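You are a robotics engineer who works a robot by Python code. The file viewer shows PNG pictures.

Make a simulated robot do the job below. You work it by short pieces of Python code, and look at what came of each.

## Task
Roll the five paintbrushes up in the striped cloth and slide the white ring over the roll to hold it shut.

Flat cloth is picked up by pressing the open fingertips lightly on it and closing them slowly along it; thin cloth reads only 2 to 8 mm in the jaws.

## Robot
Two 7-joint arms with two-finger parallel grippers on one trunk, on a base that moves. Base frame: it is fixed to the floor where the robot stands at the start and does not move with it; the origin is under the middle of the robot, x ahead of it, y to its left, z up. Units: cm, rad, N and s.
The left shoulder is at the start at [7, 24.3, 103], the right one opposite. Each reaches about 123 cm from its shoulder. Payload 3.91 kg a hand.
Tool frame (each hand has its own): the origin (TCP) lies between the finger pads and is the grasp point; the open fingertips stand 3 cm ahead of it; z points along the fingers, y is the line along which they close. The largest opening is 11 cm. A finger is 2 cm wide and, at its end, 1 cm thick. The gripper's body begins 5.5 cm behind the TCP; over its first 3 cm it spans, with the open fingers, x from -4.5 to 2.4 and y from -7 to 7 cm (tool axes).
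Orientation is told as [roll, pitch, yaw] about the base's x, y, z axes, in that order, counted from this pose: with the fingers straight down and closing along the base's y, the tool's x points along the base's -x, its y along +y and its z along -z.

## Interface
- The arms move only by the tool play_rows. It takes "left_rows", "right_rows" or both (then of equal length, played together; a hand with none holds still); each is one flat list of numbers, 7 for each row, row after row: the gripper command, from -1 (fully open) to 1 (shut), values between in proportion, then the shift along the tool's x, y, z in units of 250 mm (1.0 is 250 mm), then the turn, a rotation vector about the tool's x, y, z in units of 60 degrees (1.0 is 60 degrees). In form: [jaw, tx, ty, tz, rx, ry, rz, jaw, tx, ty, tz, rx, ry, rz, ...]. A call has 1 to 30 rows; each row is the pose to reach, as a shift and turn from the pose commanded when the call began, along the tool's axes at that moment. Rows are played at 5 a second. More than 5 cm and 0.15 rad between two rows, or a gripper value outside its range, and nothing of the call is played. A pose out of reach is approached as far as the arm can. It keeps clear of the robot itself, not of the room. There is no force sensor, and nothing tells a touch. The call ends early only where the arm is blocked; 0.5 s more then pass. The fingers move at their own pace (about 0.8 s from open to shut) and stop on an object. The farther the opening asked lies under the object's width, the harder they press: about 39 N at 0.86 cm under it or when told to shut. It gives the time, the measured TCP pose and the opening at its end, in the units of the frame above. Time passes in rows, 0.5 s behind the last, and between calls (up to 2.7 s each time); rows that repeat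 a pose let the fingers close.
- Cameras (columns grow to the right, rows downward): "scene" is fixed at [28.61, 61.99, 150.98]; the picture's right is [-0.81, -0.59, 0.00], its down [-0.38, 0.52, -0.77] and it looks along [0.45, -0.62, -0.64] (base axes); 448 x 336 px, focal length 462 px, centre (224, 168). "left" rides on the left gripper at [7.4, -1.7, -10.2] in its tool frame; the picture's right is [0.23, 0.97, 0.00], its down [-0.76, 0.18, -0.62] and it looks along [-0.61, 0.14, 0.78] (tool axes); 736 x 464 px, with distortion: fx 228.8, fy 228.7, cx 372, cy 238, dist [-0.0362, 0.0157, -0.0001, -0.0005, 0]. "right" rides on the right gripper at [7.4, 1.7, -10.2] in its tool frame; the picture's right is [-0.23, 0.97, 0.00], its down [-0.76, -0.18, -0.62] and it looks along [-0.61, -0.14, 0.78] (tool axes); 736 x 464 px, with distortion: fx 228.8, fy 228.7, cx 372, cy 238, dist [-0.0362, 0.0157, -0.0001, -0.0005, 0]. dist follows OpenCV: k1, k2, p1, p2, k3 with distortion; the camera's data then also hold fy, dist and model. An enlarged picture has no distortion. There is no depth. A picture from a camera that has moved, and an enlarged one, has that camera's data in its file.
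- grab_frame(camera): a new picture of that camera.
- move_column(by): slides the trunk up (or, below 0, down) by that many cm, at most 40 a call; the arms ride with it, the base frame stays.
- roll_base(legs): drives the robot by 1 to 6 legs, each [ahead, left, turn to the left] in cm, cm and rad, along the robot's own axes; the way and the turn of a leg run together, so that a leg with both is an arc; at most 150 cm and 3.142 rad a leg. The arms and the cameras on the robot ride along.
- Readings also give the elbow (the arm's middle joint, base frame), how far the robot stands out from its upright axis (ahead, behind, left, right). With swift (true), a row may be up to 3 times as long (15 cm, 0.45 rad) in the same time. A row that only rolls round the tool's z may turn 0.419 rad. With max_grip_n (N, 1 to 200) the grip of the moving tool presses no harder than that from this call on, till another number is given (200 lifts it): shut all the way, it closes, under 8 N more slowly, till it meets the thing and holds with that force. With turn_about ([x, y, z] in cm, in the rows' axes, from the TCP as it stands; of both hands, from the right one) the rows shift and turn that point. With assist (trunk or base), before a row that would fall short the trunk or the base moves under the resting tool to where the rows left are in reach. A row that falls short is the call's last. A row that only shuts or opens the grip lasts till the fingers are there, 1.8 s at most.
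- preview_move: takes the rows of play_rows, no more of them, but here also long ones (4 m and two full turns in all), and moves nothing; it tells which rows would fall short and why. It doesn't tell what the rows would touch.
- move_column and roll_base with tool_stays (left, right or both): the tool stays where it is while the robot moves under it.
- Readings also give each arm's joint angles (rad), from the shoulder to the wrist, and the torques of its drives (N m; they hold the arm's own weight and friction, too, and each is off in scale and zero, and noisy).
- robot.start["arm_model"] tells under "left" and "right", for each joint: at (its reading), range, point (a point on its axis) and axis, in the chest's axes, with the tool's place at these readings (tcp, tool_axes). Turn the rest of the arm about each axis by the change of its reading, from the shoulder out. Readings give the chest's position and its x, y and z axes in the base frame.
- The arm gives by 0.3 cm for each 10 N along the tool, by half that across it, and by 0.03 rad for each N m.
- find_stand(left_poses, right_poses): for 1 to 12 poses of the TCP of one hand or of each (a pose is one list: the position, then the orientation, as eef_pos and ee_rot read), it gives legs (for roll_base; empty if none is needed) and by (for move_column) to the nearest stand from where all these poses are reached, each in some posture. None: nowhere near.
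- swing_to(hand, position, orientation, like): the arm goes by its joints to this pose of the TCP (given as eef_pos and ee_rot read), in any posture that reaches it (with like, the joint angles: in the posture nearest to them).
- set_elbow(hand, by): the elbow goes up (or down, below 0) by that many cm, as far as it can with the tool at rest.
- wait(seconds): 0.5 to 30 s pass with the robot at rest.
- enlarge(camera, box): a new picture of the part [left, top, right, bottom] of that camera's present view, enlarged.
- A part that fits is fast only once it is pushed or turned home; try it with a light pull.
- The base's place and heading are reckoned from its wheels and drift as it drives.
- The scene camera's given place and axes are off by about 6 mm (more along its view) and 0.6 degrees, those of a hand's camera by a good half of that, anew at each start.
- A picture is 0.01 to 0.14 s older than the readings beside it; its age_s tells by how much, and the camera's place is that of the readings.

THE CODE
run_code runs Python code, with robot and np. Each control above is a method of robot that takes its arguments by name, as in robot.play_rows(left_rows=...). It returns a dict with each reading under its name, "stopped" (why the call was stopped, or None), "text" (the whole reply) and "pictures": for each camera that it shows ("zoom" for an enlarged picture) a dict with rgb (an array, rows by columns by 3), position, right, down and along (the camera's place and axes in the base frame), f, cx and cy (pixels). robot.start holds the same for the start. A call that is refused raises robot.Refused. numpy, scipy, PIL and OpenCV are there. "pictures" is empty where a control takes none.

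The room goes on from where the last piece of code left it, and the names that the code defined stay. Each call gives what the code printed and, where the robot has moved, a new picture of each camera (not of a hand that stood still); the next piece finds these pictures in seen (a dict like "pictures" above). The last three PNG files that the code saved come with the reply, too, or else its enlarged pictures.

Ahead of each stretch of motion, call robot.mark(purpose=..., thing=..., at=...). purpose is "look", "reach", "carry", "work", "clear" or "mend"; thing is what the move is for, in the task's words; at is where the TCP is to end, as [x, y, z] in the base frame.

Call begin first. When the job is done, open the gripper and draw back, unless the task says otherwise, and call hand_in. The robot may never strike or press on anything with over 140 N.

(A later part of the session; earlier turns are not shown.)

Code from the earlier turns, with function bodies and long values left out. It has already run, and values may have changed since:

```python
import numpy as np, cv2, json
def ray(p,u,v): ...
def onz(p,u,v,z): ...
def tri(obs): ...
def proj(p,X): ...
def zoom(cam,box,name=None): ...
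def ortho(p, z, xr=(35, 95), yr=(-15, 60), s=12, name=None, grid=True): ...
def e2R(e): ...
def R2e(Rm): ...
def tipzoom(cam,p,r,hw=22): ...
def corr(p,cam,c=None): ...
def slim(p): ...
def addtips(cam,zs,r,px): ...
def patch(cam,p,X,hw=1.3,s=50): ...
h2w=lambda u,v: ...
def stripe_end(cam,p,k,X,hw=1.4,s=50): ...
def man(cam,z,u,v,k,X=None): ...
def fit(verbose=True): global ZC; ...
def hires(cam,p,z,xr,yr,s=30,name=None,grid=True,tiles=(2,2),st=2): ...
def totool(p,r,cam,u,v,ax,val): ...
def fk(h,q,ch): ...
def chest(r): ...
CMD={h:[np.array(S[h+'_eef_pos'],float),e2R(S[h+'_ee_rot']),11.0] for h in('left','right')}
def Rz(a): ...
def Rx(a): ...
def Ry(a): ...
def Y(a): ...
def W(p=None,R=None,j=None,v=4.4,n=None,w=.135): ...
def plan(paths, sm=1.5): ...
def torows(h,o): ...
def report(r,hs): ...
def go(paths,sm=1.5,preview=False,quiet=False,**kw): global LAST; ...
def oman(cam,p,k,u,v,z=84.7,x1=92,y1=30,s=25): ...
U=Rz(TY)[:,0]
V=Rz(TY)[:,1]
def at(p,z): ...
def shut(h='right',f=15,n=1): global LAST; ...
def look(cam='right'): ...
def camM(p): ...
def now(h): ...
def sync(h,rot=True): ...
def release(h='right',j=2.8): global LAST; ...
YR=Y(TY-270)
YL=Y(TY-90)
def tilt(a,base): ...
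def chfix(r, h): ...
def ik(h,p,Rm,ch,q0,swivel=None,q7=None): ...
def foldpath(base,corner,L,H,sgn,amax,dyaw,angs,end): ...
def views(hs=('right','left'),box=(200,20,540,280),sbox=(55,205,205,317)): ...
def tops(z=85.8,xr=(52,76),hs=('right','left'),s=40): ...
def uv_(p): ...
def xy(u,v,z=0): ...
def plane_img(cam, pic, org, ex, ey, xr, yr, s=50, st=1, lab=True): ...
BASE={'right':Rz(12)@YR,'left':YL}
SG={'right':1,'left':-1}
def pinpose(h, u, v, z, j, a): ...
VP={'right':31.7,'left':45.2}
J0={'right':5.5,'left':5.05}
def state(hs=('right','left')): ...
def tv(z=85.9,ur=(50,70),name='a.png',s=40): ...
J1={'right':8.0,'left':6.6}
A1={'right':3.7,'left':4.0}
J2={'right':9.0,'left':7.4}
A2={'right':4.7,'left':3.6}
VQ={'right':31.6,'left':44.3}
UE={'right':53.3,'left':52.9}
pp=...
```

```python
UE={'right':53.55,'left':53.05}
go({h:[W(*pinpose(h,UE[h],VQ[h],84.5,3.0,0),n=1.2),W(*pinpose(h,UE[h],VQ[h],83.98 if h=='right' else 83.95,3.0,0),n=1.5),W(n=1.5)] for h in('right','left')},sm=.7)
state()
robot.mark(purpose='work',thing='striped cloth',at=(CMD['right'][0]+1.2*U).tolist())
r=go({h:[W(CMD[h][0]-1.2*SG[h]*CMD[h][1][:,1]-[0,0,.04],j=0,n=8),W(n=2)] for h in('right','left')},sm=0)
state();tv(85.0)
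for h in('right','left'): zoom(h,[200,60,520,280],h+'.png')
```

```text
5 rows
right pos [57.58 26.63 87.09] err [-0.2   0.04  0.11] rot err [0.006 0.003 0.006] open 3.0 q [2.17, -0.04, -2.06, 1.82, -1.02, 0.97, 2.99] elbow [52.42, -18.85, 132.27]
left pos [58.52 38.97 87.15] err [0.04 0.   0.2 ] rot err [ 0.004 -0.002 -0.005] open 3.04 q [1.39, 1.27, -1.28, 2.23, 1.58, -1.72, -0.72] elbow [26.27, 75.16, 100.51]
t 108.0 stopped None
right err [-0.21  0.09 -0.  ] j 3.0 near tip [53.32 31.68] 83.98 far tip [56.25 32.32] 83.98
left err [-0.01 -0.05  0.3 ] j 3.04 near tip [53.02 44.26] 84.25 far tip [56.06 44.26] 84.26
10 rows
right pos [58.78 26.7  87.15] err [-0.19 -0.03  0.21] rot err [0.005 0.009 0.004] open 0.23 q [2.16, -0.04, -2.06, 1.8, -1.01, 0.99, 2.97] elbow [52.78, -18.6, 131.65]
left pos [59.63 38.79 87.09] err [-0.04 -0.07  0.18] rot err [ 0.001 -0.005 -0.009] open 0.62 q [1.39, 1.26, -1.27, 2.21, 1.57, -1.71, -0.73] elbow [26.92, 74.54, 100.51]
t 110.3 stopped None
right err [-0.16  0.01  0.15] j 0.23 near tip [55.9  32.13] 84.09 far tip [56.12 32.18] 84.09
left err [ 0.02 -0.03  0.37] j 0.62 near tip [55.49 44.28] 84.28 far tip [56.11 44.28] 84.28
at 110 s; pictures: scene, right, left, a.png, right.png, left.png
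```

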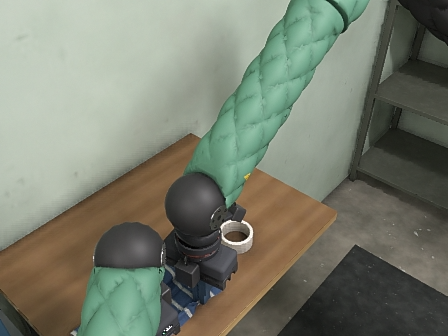

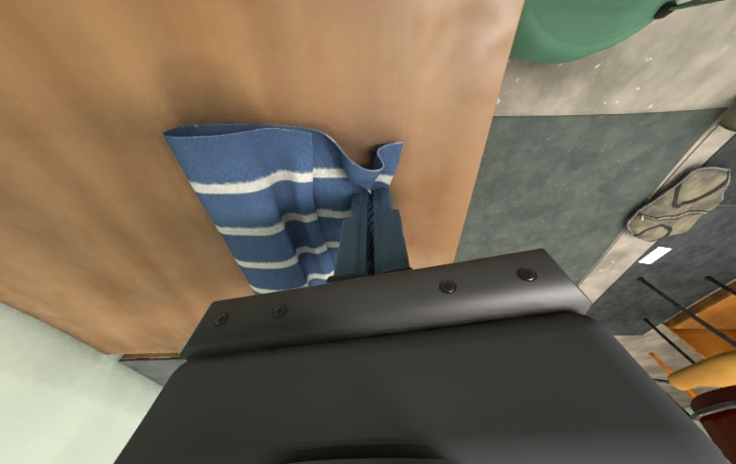

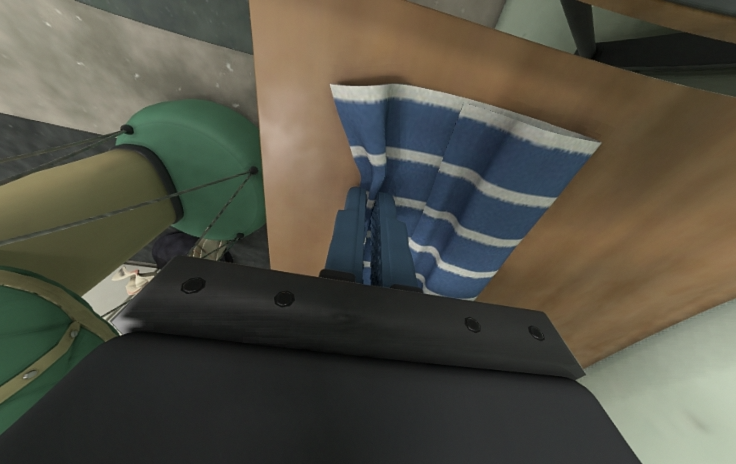

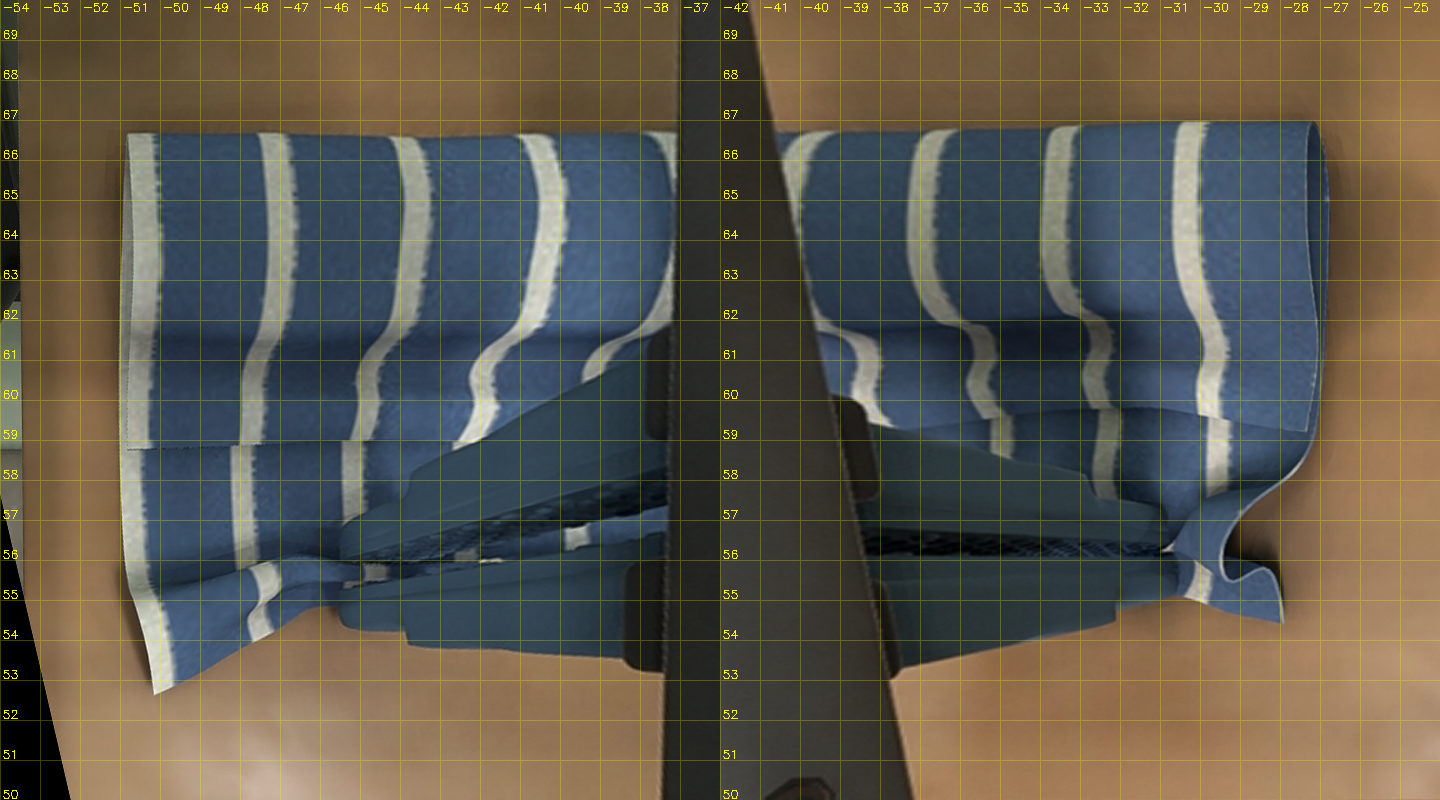

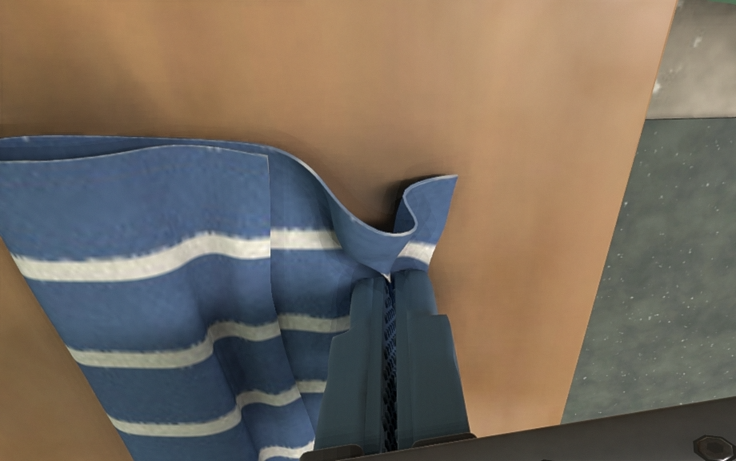

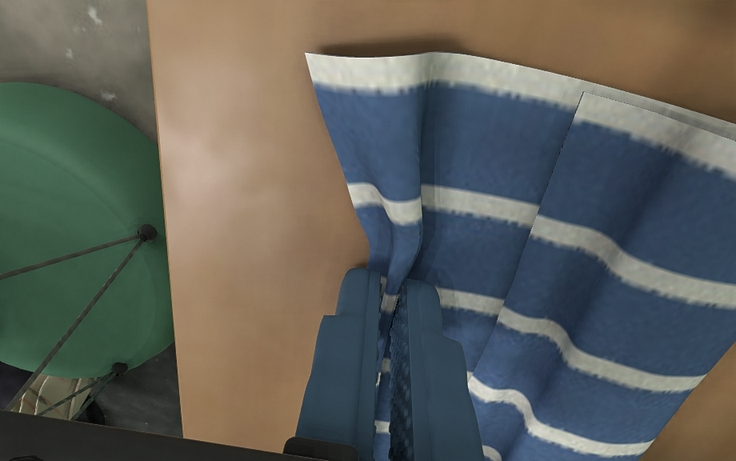

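```python
angs2=[(20,0),(45,.1),(70,.3),(90,.5),(115,.7),(140,.85),(160,1)]
def fold2(base,u0,v0,L,amax,dyaw,end):
    ws=foldpath(base,xy(u0,v0),L,2.2,1,amax,dyaw,angs2,end)
    for i,w in enumerate(ws): w['p']=w['p']+V*.5*(i+1)/len(ws)
    return ws
pp=dict(right=fold2(BASE['right'],62.1,32.15,6.1,-15,-12,(4.4,2.55)),left=fold2(YL,61.5,44.3,5.5,-15,0,(3.9,2.55)))
print([uv_(w['p']).round(1).tolist()+[w['p'][2].round(1)] for w in pp['right']])
go(pp,preview=True)
robot.mark(purpose='work',thing='striped cloth',at=pp['right'][-1]['p'].tolist())
r=go(pp)
state();tv(86.2,ur=(55,73))
for h in('right','left'): zoom(h,[200,30,540,280],h+'.png')
```

```text
[[56.4, 32.2, np.float64(89.3)], [57.9, 32.3, np.float64(91.5)], [60.2, 32.3, np.float64(92.9)], [62.5, 32.4, np.float64(93.3)], [64.3, 32.5, np.float64(92.9)], [65.7, 32.5, np.float64(91.8)], [66.5, 32.6, np.float64(90.6)], [67.3, 32.7, np.float64(89.6)]]
15 rows: every row is in reach
15 rows
right pos [69.82 26.2  89.67] err [-0.23  0.03  0.02] rot err [ 0.006 -0.001 -0.002] open 0.23 q [2.02, -0.0, -2.04, 1.47, -0.77, 1.24, 2.83] elbow [56.17, -21.1, 125.41]
left pos [70.24 38.2  89.75] err [ 0.14 -0.17  0.1 ] rot err [ 0.004 -0.005 -0.008] open 0.62 q [1.57, 1.04, -1.45, 1.86, 1.76, -1.89, -0.82] elbow [37.42, 69.04, 103.33]
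t 114.5 stopped None
right err [-0.22  0.15 -0.14] j 0.23 near tip [66.16 32.8 ] 86.64 far tip [66.38 32.8 ] 86.58
left err [ 0.11 -0.16  0.07] j 0.62 near tip [65.24 44.67] 86.9 far tip [65.84 44.67] 86.74
at 115 s; pictures: scene, right, left, a.png, right.png, left.png
```

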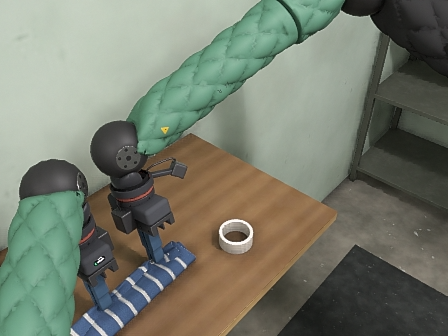

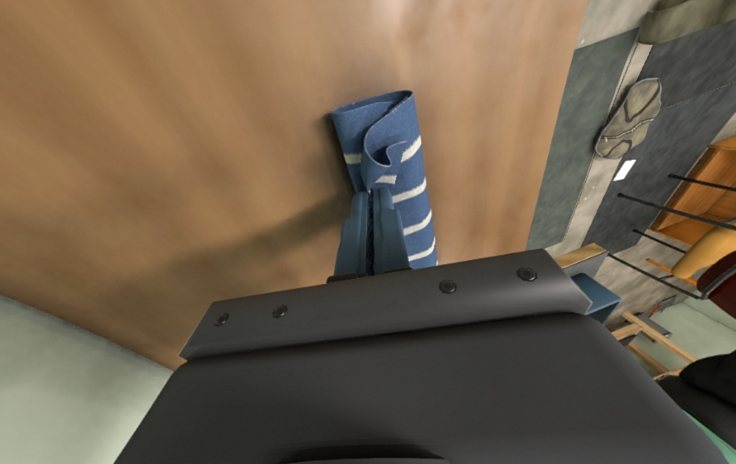

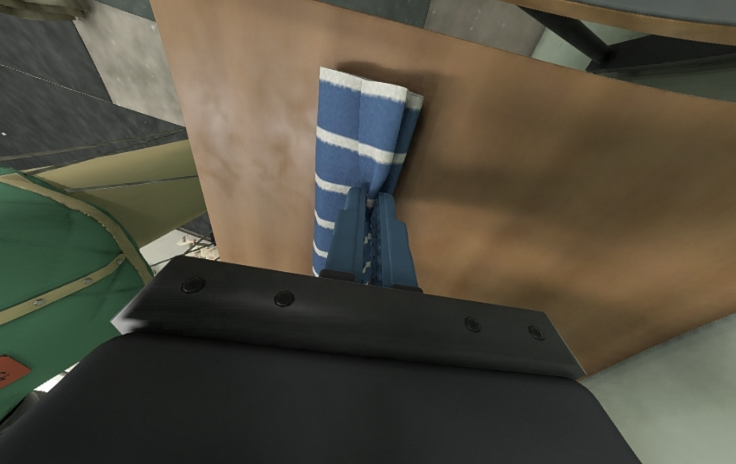

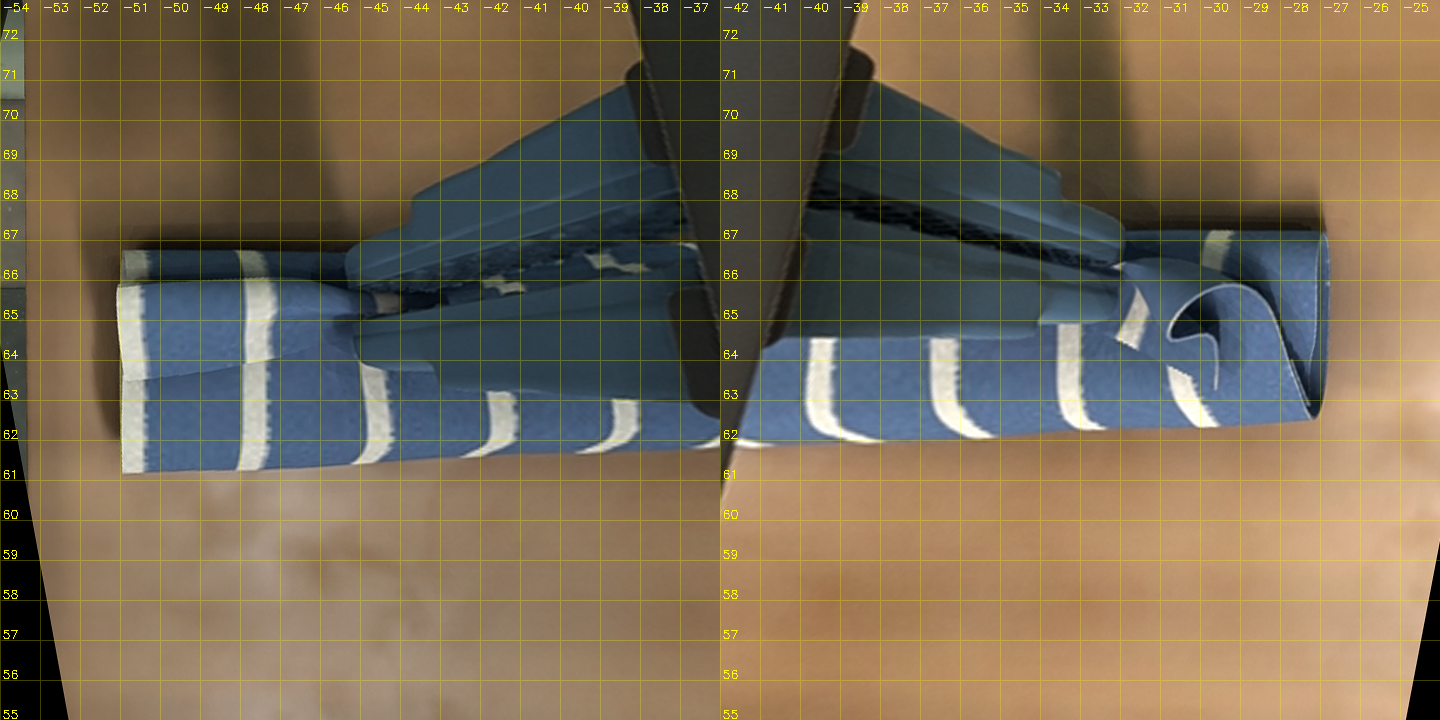

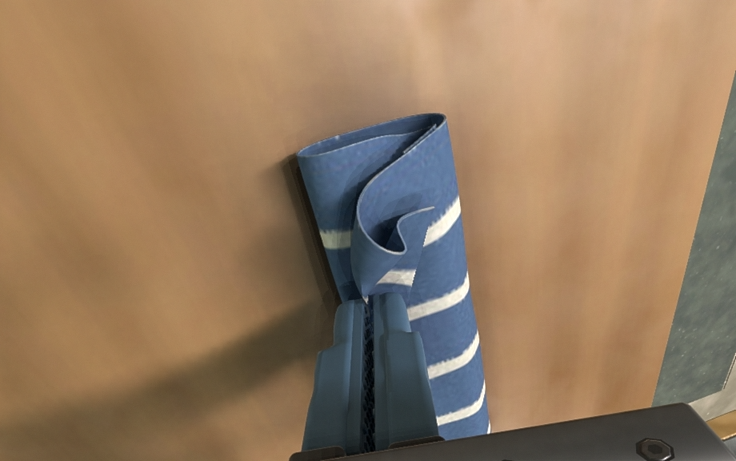

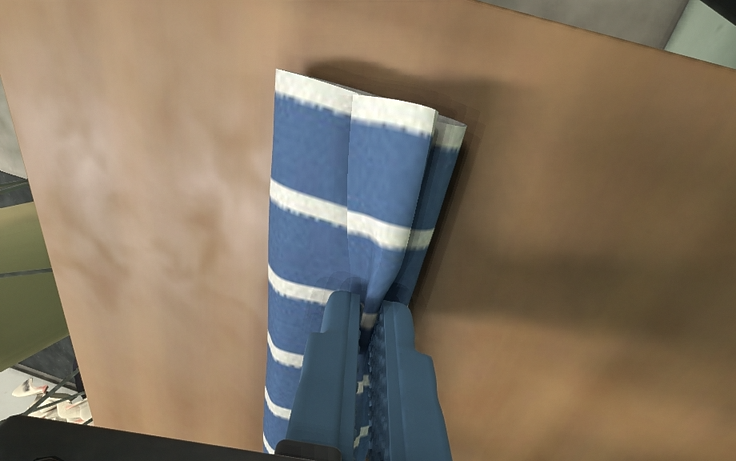

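```python
go({h:[W(CMD[h][0]+1.1*U+[0,0,-.1],tilt(-20,YR if h=='right' else YL),n=2.5)] for h in('right','left')},sm=.5,quiet=True)
robot.mark(purpose='clear',thing='striped cloth',at=(CMD['right'][0]+2*U).tolist())
r=go({h:[W(CMD[h][0]+1.9*U+[0,0,-.55],j=4.2,n=4),W(n=1)] for h in('right','left')},sm=0)
state();tv(86.2,ur=(57,75))
for h in('right','left'): zoom(h,[200,30,540,280],h+'.png')
```

```text
5 rows
right pos [72.94 26.06 88.92] err [-0.1   0.17 -0.08] rot err [-0.001  0.007  0.001] open 4.2 q [1.96, -0.01, -2.03, 1.35, -0.72, 1.34, 2.75] elbow [57.7, -20.34, 122.19]
left pos [73.18 38.04 89.06] err [ 0.09 -0.05  0.06] rot err [ 0.     0.001 -0.001] open 4.16 q [1.64, 0.98, -1.57, 1.75, 1.82, -1.9, -0.85] elbow [39.82, 67.07, 105.55]
t 117.0 stopped None
right err [-0.17  0.18 -0.14] j 4.2 near tip [67.08 32.81] 86.77 far tip [71.02 32.81] 85.31
left err [ 0.08 -0.07  0.07] j 4.16 near tip [66.28 44.73] 86.95 far tip [70.19 44.74] 85.54
at 117 s; pictures: scene, right, left, a.png, right.png, left.png
```

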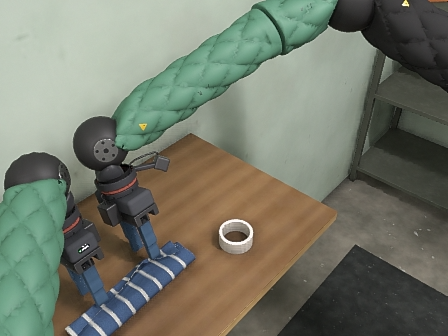

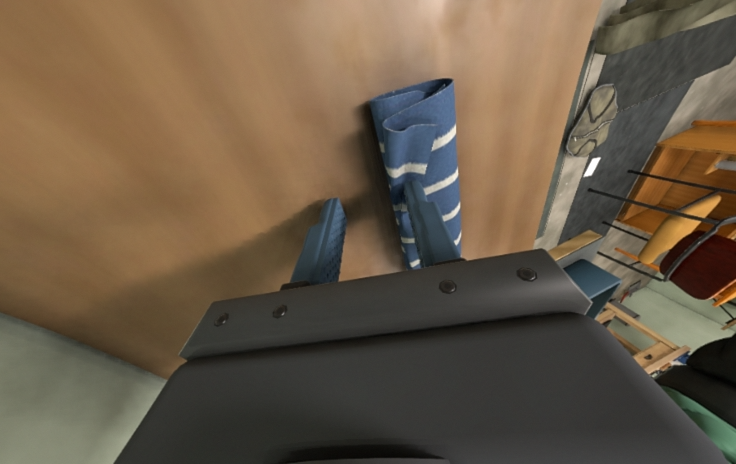

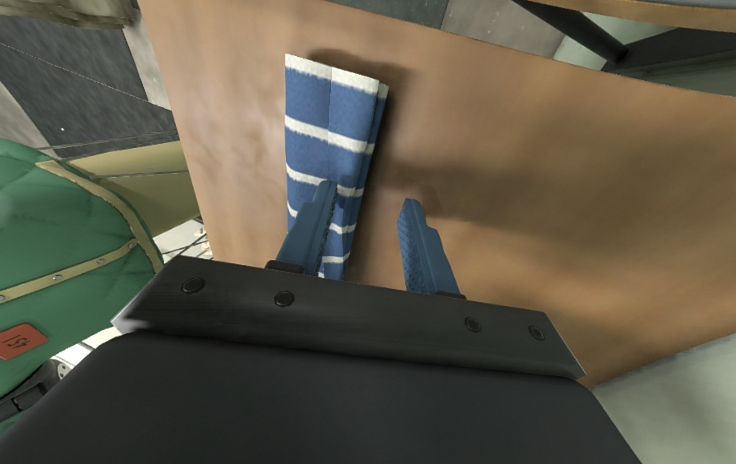

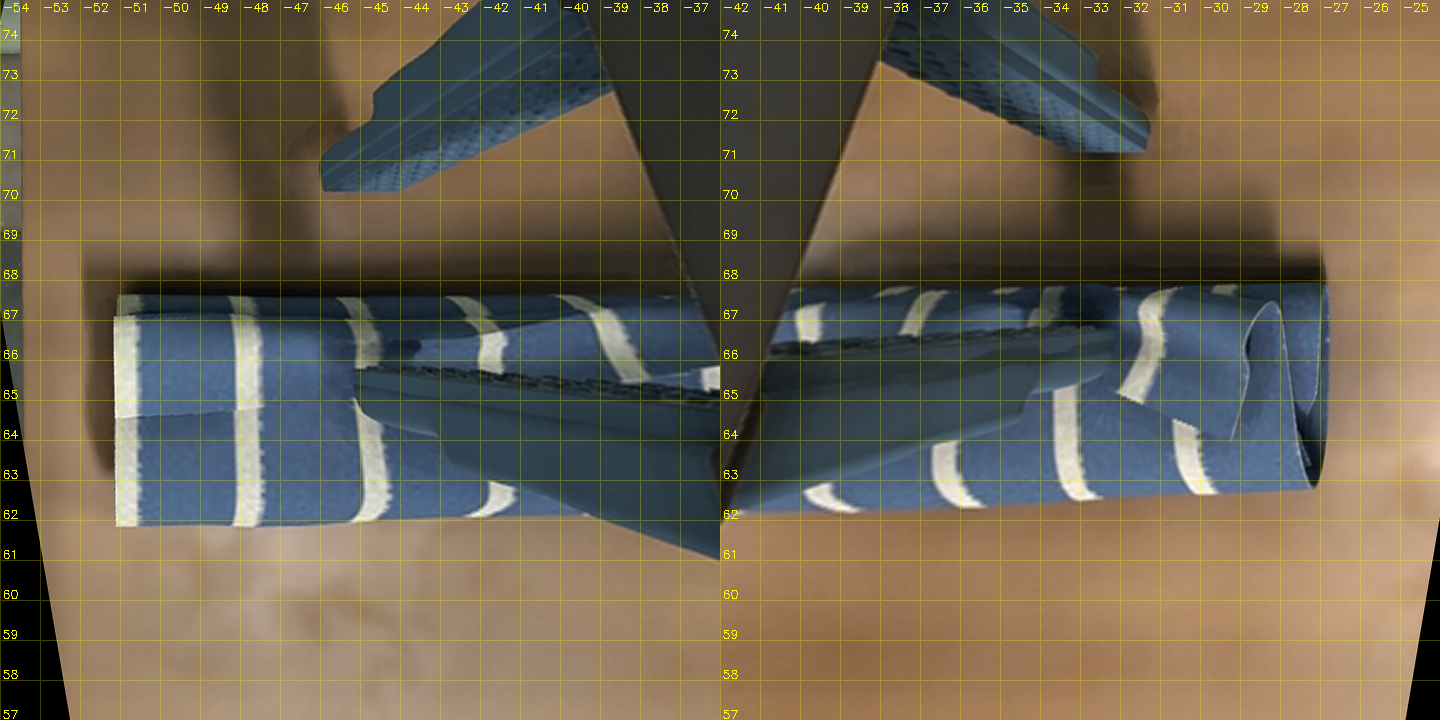

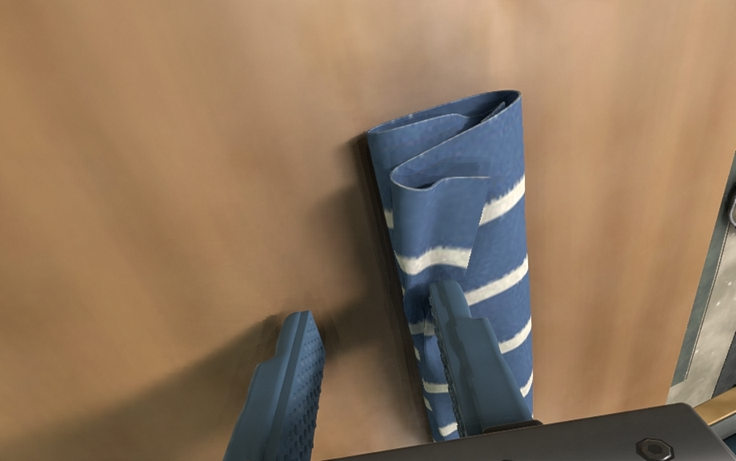

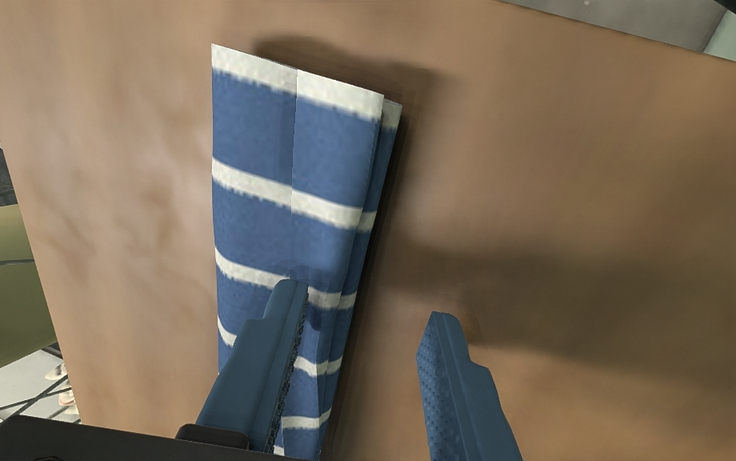

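```python
BASE['right']=YR
def tippose(h,u,v,z,j,a,base=None):
    # inner lower corner of the near finger at u,v,z
    Rm=tilt(a,BASE[h] if base is None else base);return xy(u,v,z)-Rm@np.array([0,SG[h]*j/2,3.]),Rm,j
robot.mark(purpose='work',thing='striped cloth',at=tippose('right',70,32.7,87,4.2,-10)[0].tolist())
pp={'right':[W(*tippose('right',68.6,32.7,86.95,4.2,-17),n=2.5),W(*tippose('right',70.3,32.7,86.5,4.2,-10),n=2.5)],
    'left':[W(*tippose('left',67.8,44.7,86.95,4.2,-17),n=2.5),W(*tippose('left',69.8,44.7,86.5,4.2,-10),n=2.5)]}
r=go(pp,sm=1)
state();tv(86.2,ur=(57,75))
for h in('right','left'): zoom(h,[200,30,540,280],h+'.png')
```

```text
6 rows
right pos [75.57 25.69 88.85] err [-0.07 -0.01 -0.24] rot err [0.002 0.005 0.002] open 4.2 q [2.01, -0.03, -2.07, 1.37, -0.82, 1.24, 2.78] elbow [56.74, -19.68, 124.63]
left pos [76.42 37.58 89.09] err [ 0.15 -0.11  0.  ] rot err [ 0.002 -0.005 -0.007] open 4.16 q [1.63, 0.98, -1.54, 1.75, 1.7, -1.79, -0.88] elbow [40.31, 67.12, 105.15]
t 118.6 stopped None
right err [-0.17  0.11 -0.24] j 4.2 near tip [70.11 32.8 ] 86.27 far tip [74.24 32.8 ] 85.52
left err [ 0.06 -0.17  0.13] j 4.16 near tip [69.9  44.56] 86.61 far tip [74.   44.53] 85.91
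at 119 s; pictures: scene, right, left, a.png, right.png, left.png
```

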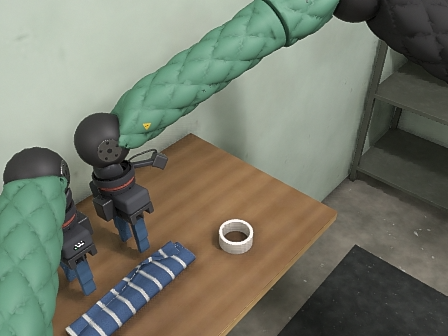

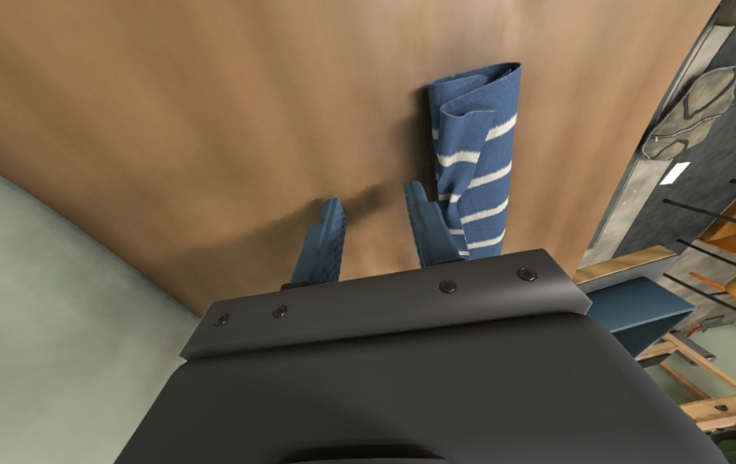

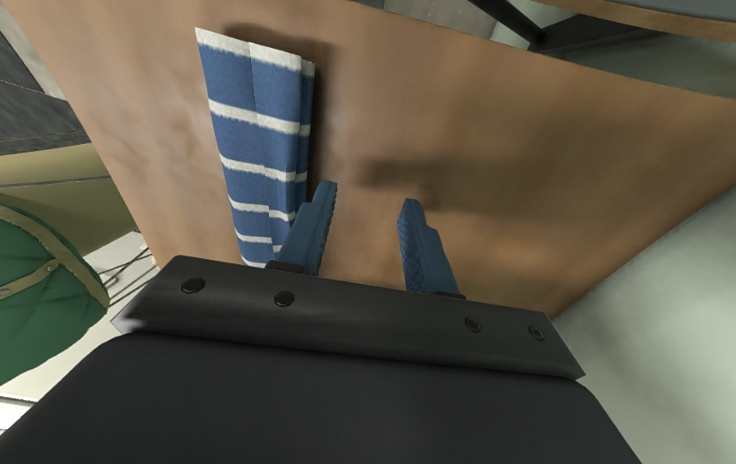

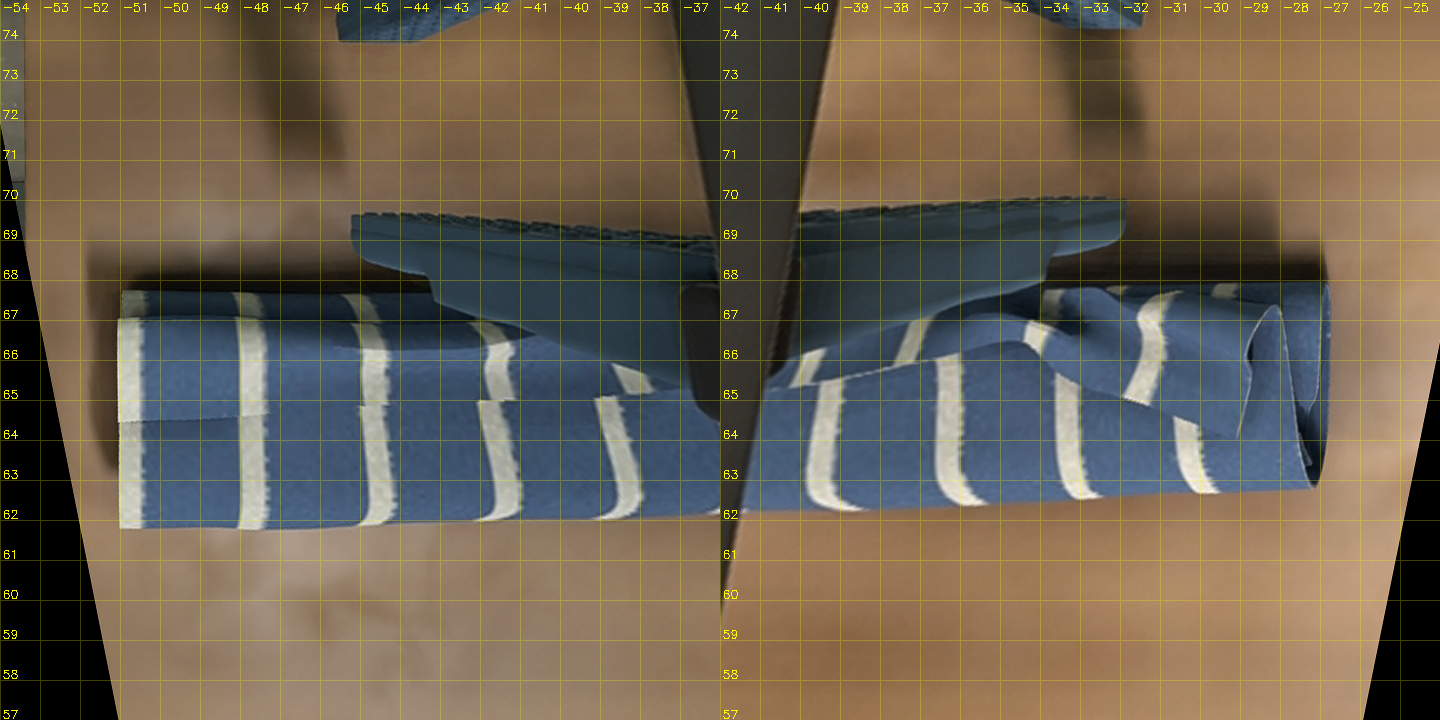

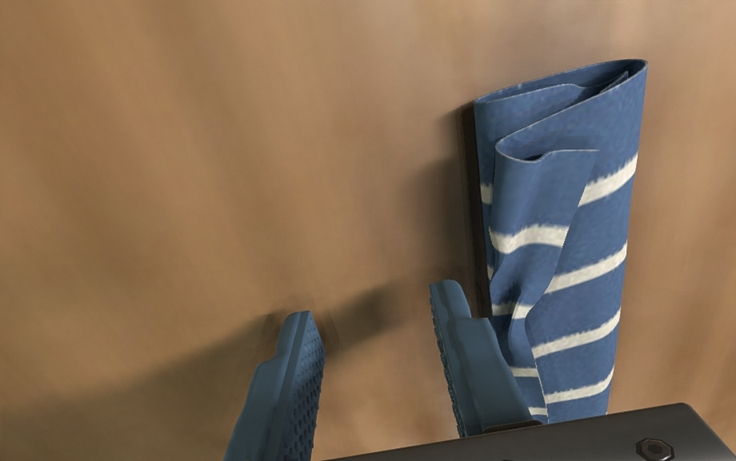

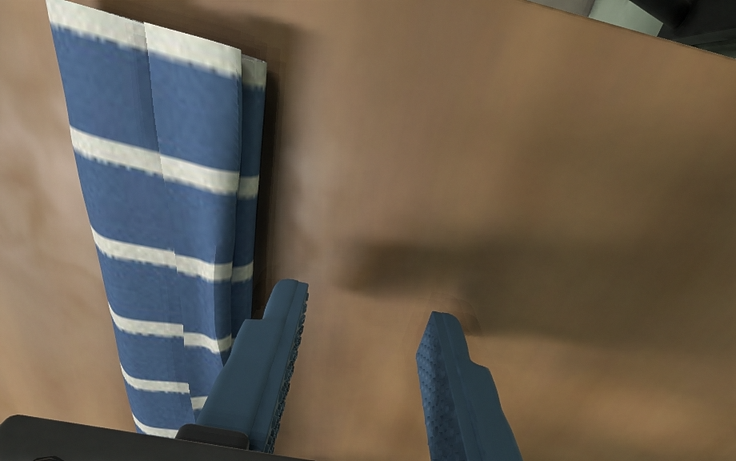

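```python
UH={'right':64.05,'left':63.65};VH={'right':31.6,'left':45.0}
robot.mark(purpose='mend',thing='striped cloth',at=tippose('right',64.05,31.6,86.2,0,0)[0].tolist())
pp={h:[W(*tippose(h,69.2,VH[h],88.0,2.5,-7),n=1.5),W(*tippose(h,UH[h]+.3,VH[h],88.0,.1,0),n=3),W(*tippose(h,UH[h],VH[h],86.9,.1,1),n=1.5),W(*tippose(h,UH[h],VH[h],86.15 if h=='right' else 86.0,.1,1),n=2),W(n=1)] for h in('right','left')}
go(pp,preview=True,sm=1)
r=go(pp,sm=1,max_grip_n=20)
state();tv(86.3,ur=(57,75))
for h in('right','left'): zoom(h,[230,50,510,260],h+'.png')
```

```text
10 rows: every row is in reach
10 rows
right pos [66.46 25.67 89.11] err [-0.28  0.24 -0.04] rot err [0.003 0.005 0.005] open 0.0 q [2.17, -0.03, -2.12, 1.67, -0.96, 1.03, 3.02] elbow [52.51, -19.76, 131.69]
left pos [67.7  38.65 89.14] err [ 0.1  -0.16  0.14] rot err [ 0.002 -0.001 -0.006] open 0.0 q [1.62, 1.16, -1.51, 2.04, 1.61, -1.66, -0.79] elbow [31.88, 72.38, 104.73]
t 120.9 stopped None
right err [-0.3   0.24 -0.2 ] j 0.0 near tip [63.77 31.82] 85.95 far tip [63.77 31.82] 85.95
left err [ 0.02 -0.18  0.18] j 0.0 near tip [63.73 44.84] 86.18 far tip [63.73 44.84] 86.18
at 122 s; pictures: scene, right, left, a.png, right.png, left.png
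```

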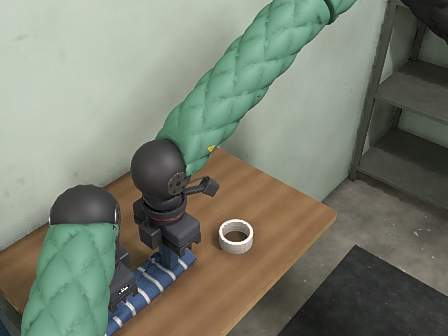

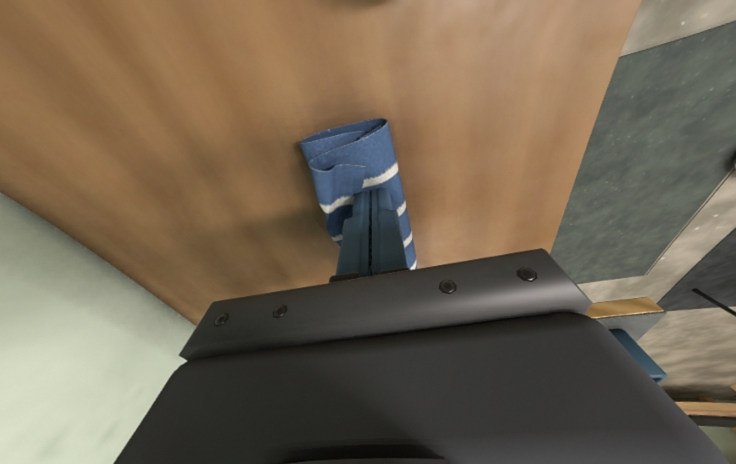

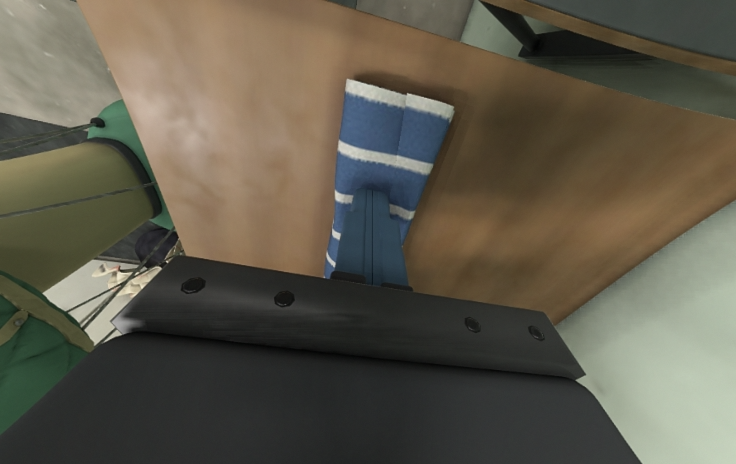

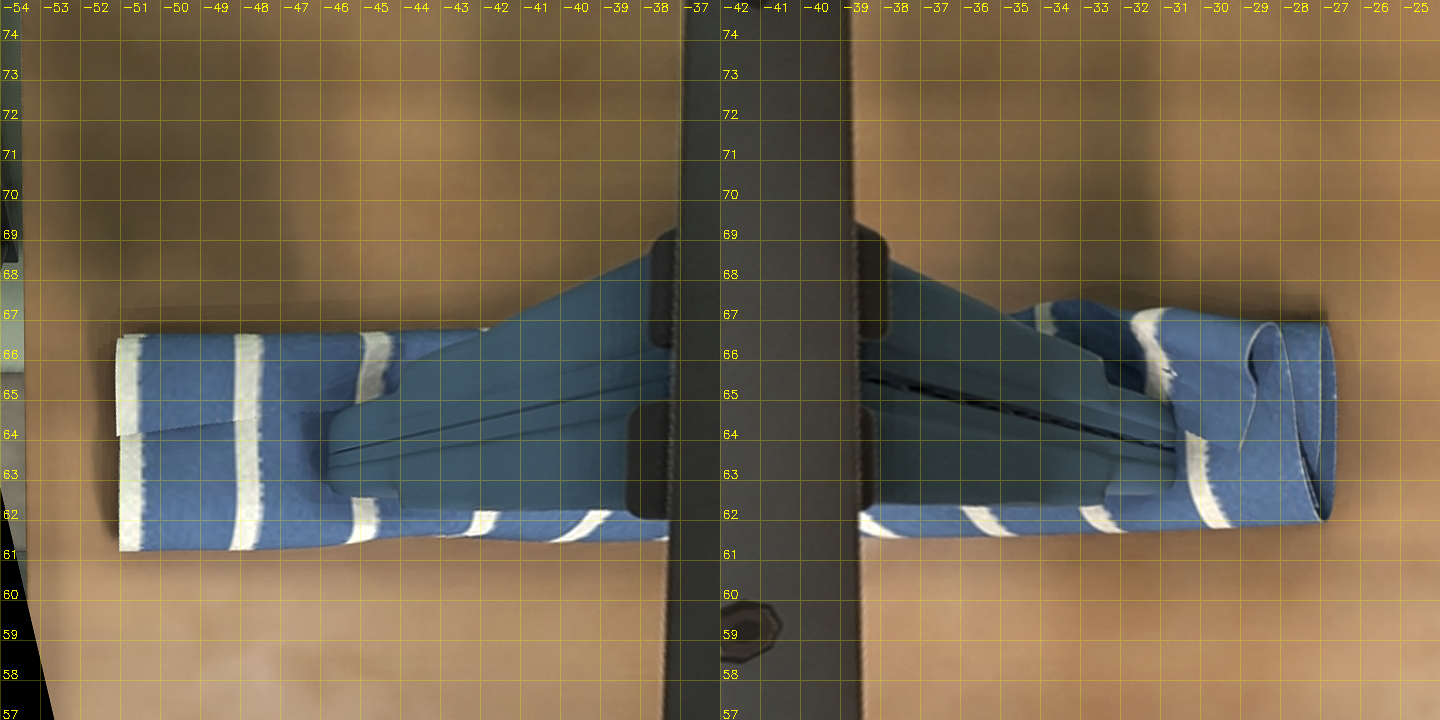

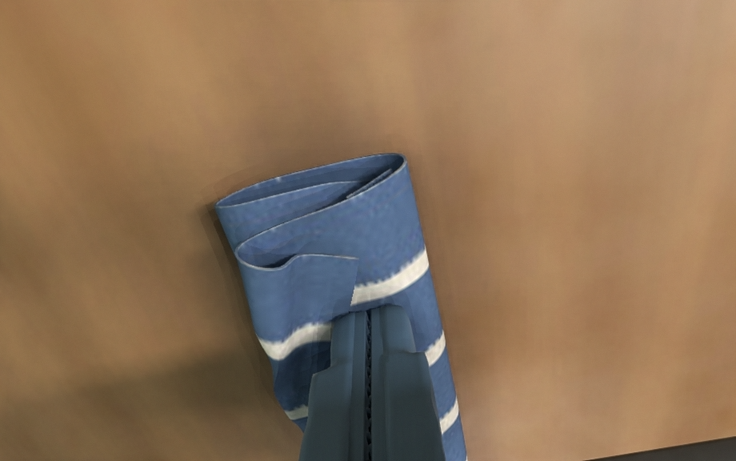

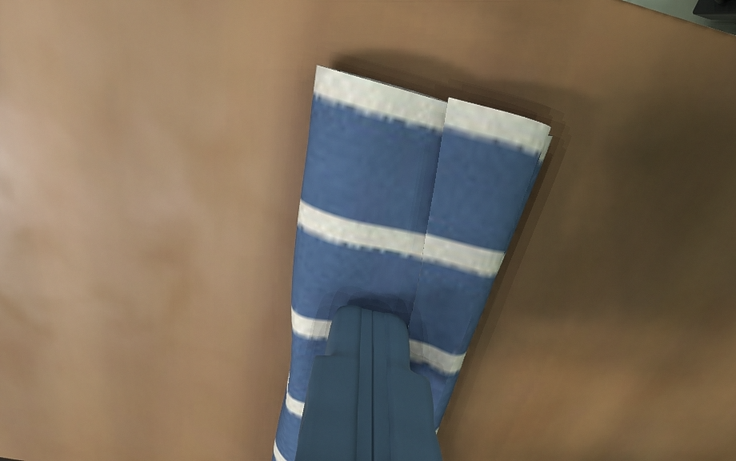

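```python
ZH={'right':86.15,'left':86.0}
pp={h:[W(*tippose(h,UH[h],VH[h],ZH[h],2.4,0),n=5),W(*tippose(h,UH[h],VH[h],ZH[h],3.6,-7),n=3),W(*tippose(h,UH[h],VH[h],ZH[h],4.5,-16),n=3),W(n=1)] for h in('right','left')}
robot.mark(purpose='work',thing='striped cloth',at=pp['right'][2]['p'].tolist())
r=go(pp,sm=0)
state();tv(86.3,ur=(57,75))
for h in('right','left'): zoom(h,[230,50,510,260],h+'.png')
```

```text
12 rows
right pos [69.49 25.17 88.36] err [-0.23  0.02 -0.05] rot err [0.003 0.    0.001] open 4.5 q [2.01, 0.01, -2.05, 1.49, -0.76, 1.23, 2.82] elbow [56.57, -21.51, 124.51]
left pos [70.64 38.37 88.21] err [ 0.06 -0.16 -0.05] rot err [ 0.004  0.    -0.005] open 4.53 q [1.64, 1.04, -1.56, 1.84, 1.78, -1.84, -0.83] elbow [37.52, 69.13, 104.91]
t 125.6 stopped None
right err [-0.07  0.07 -0.16] j 4.5 near tip [63.97 31.68] 86.0 far tip [68.29 31.68] 84.75
left err [-0.   -0.12  0.1 ] j 4.53 near tip [63.65 44.9 ] 86.1 far tip [68.   44.89] 84.86
at 128 s; pictures: scene, right, left, a.png, right.png, left.png
```

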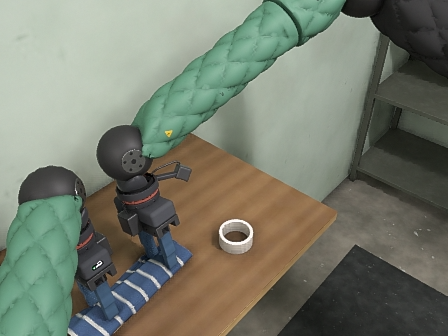

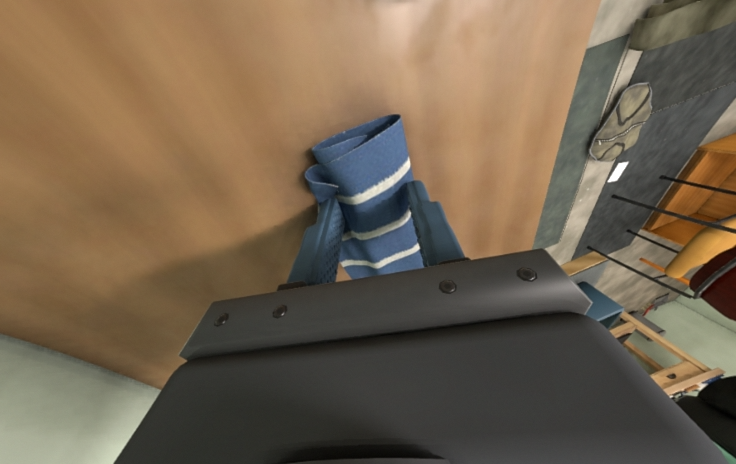

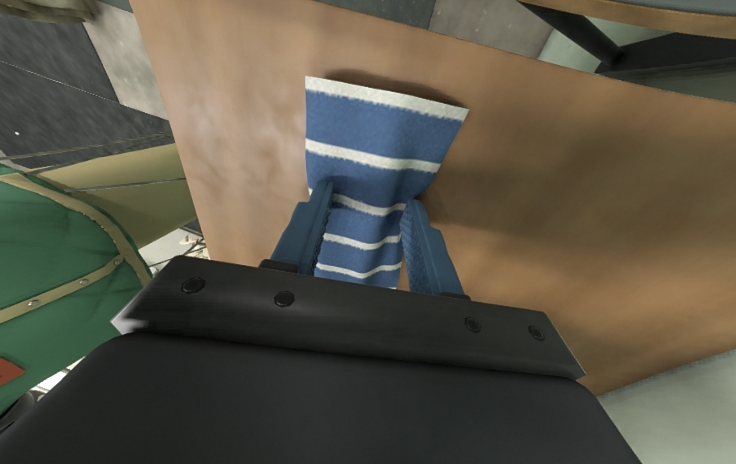

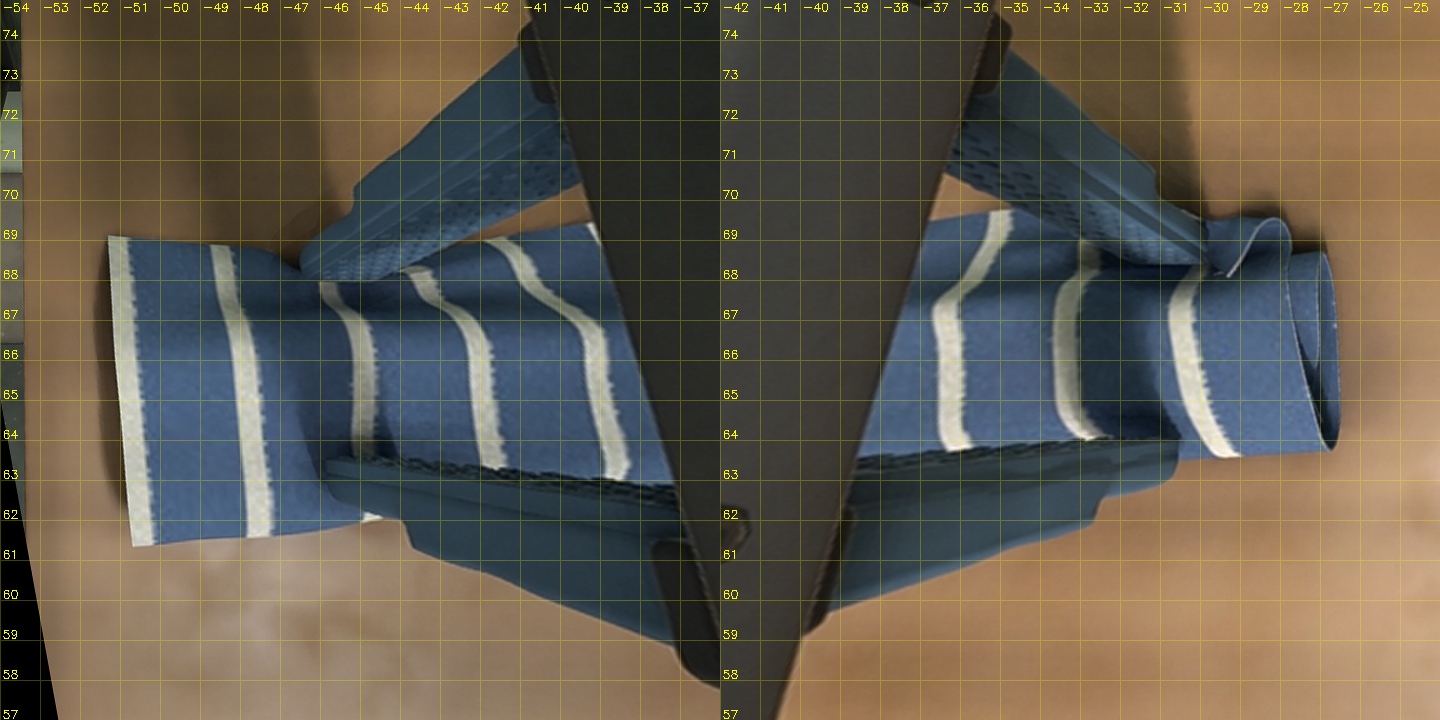

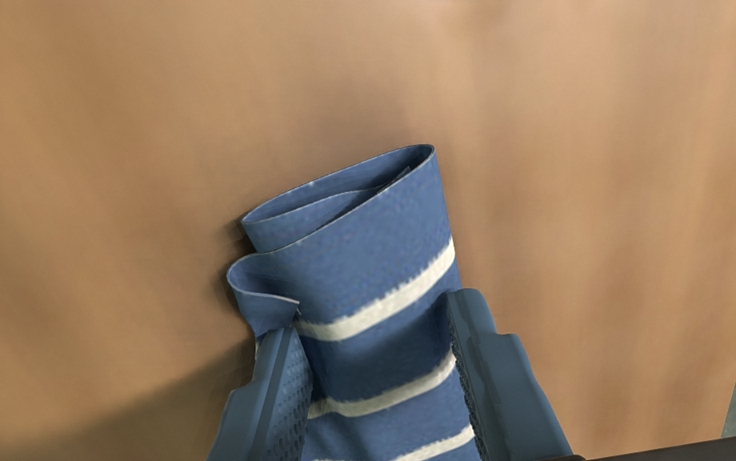

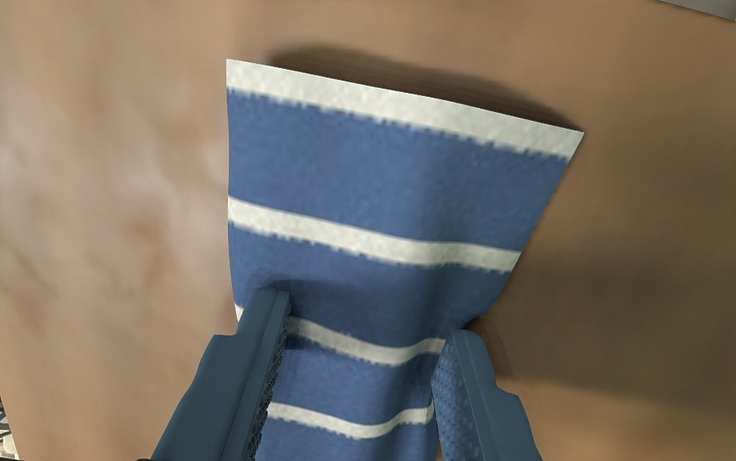

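```python
robot.mark(purpose='clear',thing='striped cloth',at=[70,25,93])
pp={'right':[W(*tippose('right',64.05,31.5,86.2,6.6,-12),n=4),W(*tippose('right',64.05,31.2,87.6,7.2,-10),n=2),W(*tippose('right',62.5,29.5,90.5,7.5,-3),n=3)],
    'left':[W(*tippose('left',63.65,45,86.3,5.3,-12),n=4),W(*tippose('left',63.5,45,87.8,6.5,-8),n=2),W(*tippose('left',61.3,44.5,90.5,7.5,0),n=3)]}
r=go(pp,sm=1)
state();tv(86.0,ur=(57,75))
for h in('right','left'): zoom(h,[230,70,510,280],h+'.png')
```

```text
10 rows
right pos [68.77 23.25 93.18] err [-0.11  0.13 -0.12] rot err [0.002 0.    0.005] open 7.53 q [2.17, 0.04, -2.08, 1.62, -0.88, 1.13, 2.92] elbow [52.48, -22.88, 131.84]
left pos [68.91 38.08 93.56] err [-0.04 -0.1   0.06] rot err [-0.003  0.    -0.005] open 7.46 q [1.71, 1.12, -1.52, 1.99, 1.68, -1.72, -0.79] elbow [33.6, 71.42, 106.42]
t 130.4 stopped None
right err [-0.07  0.12 -0.31] j 7.53 near tip [62.4  29.62] 90.19 far tip [69.92 29.62] 89.79
left err [-0.08 -0.16  0.17] j 7.46 near tip [61.26 44.33] 90.67 far tip [68.72 44.32] 90.67
at 130 s; pictures: scene, right, left, a.png, right.png, left.png
```

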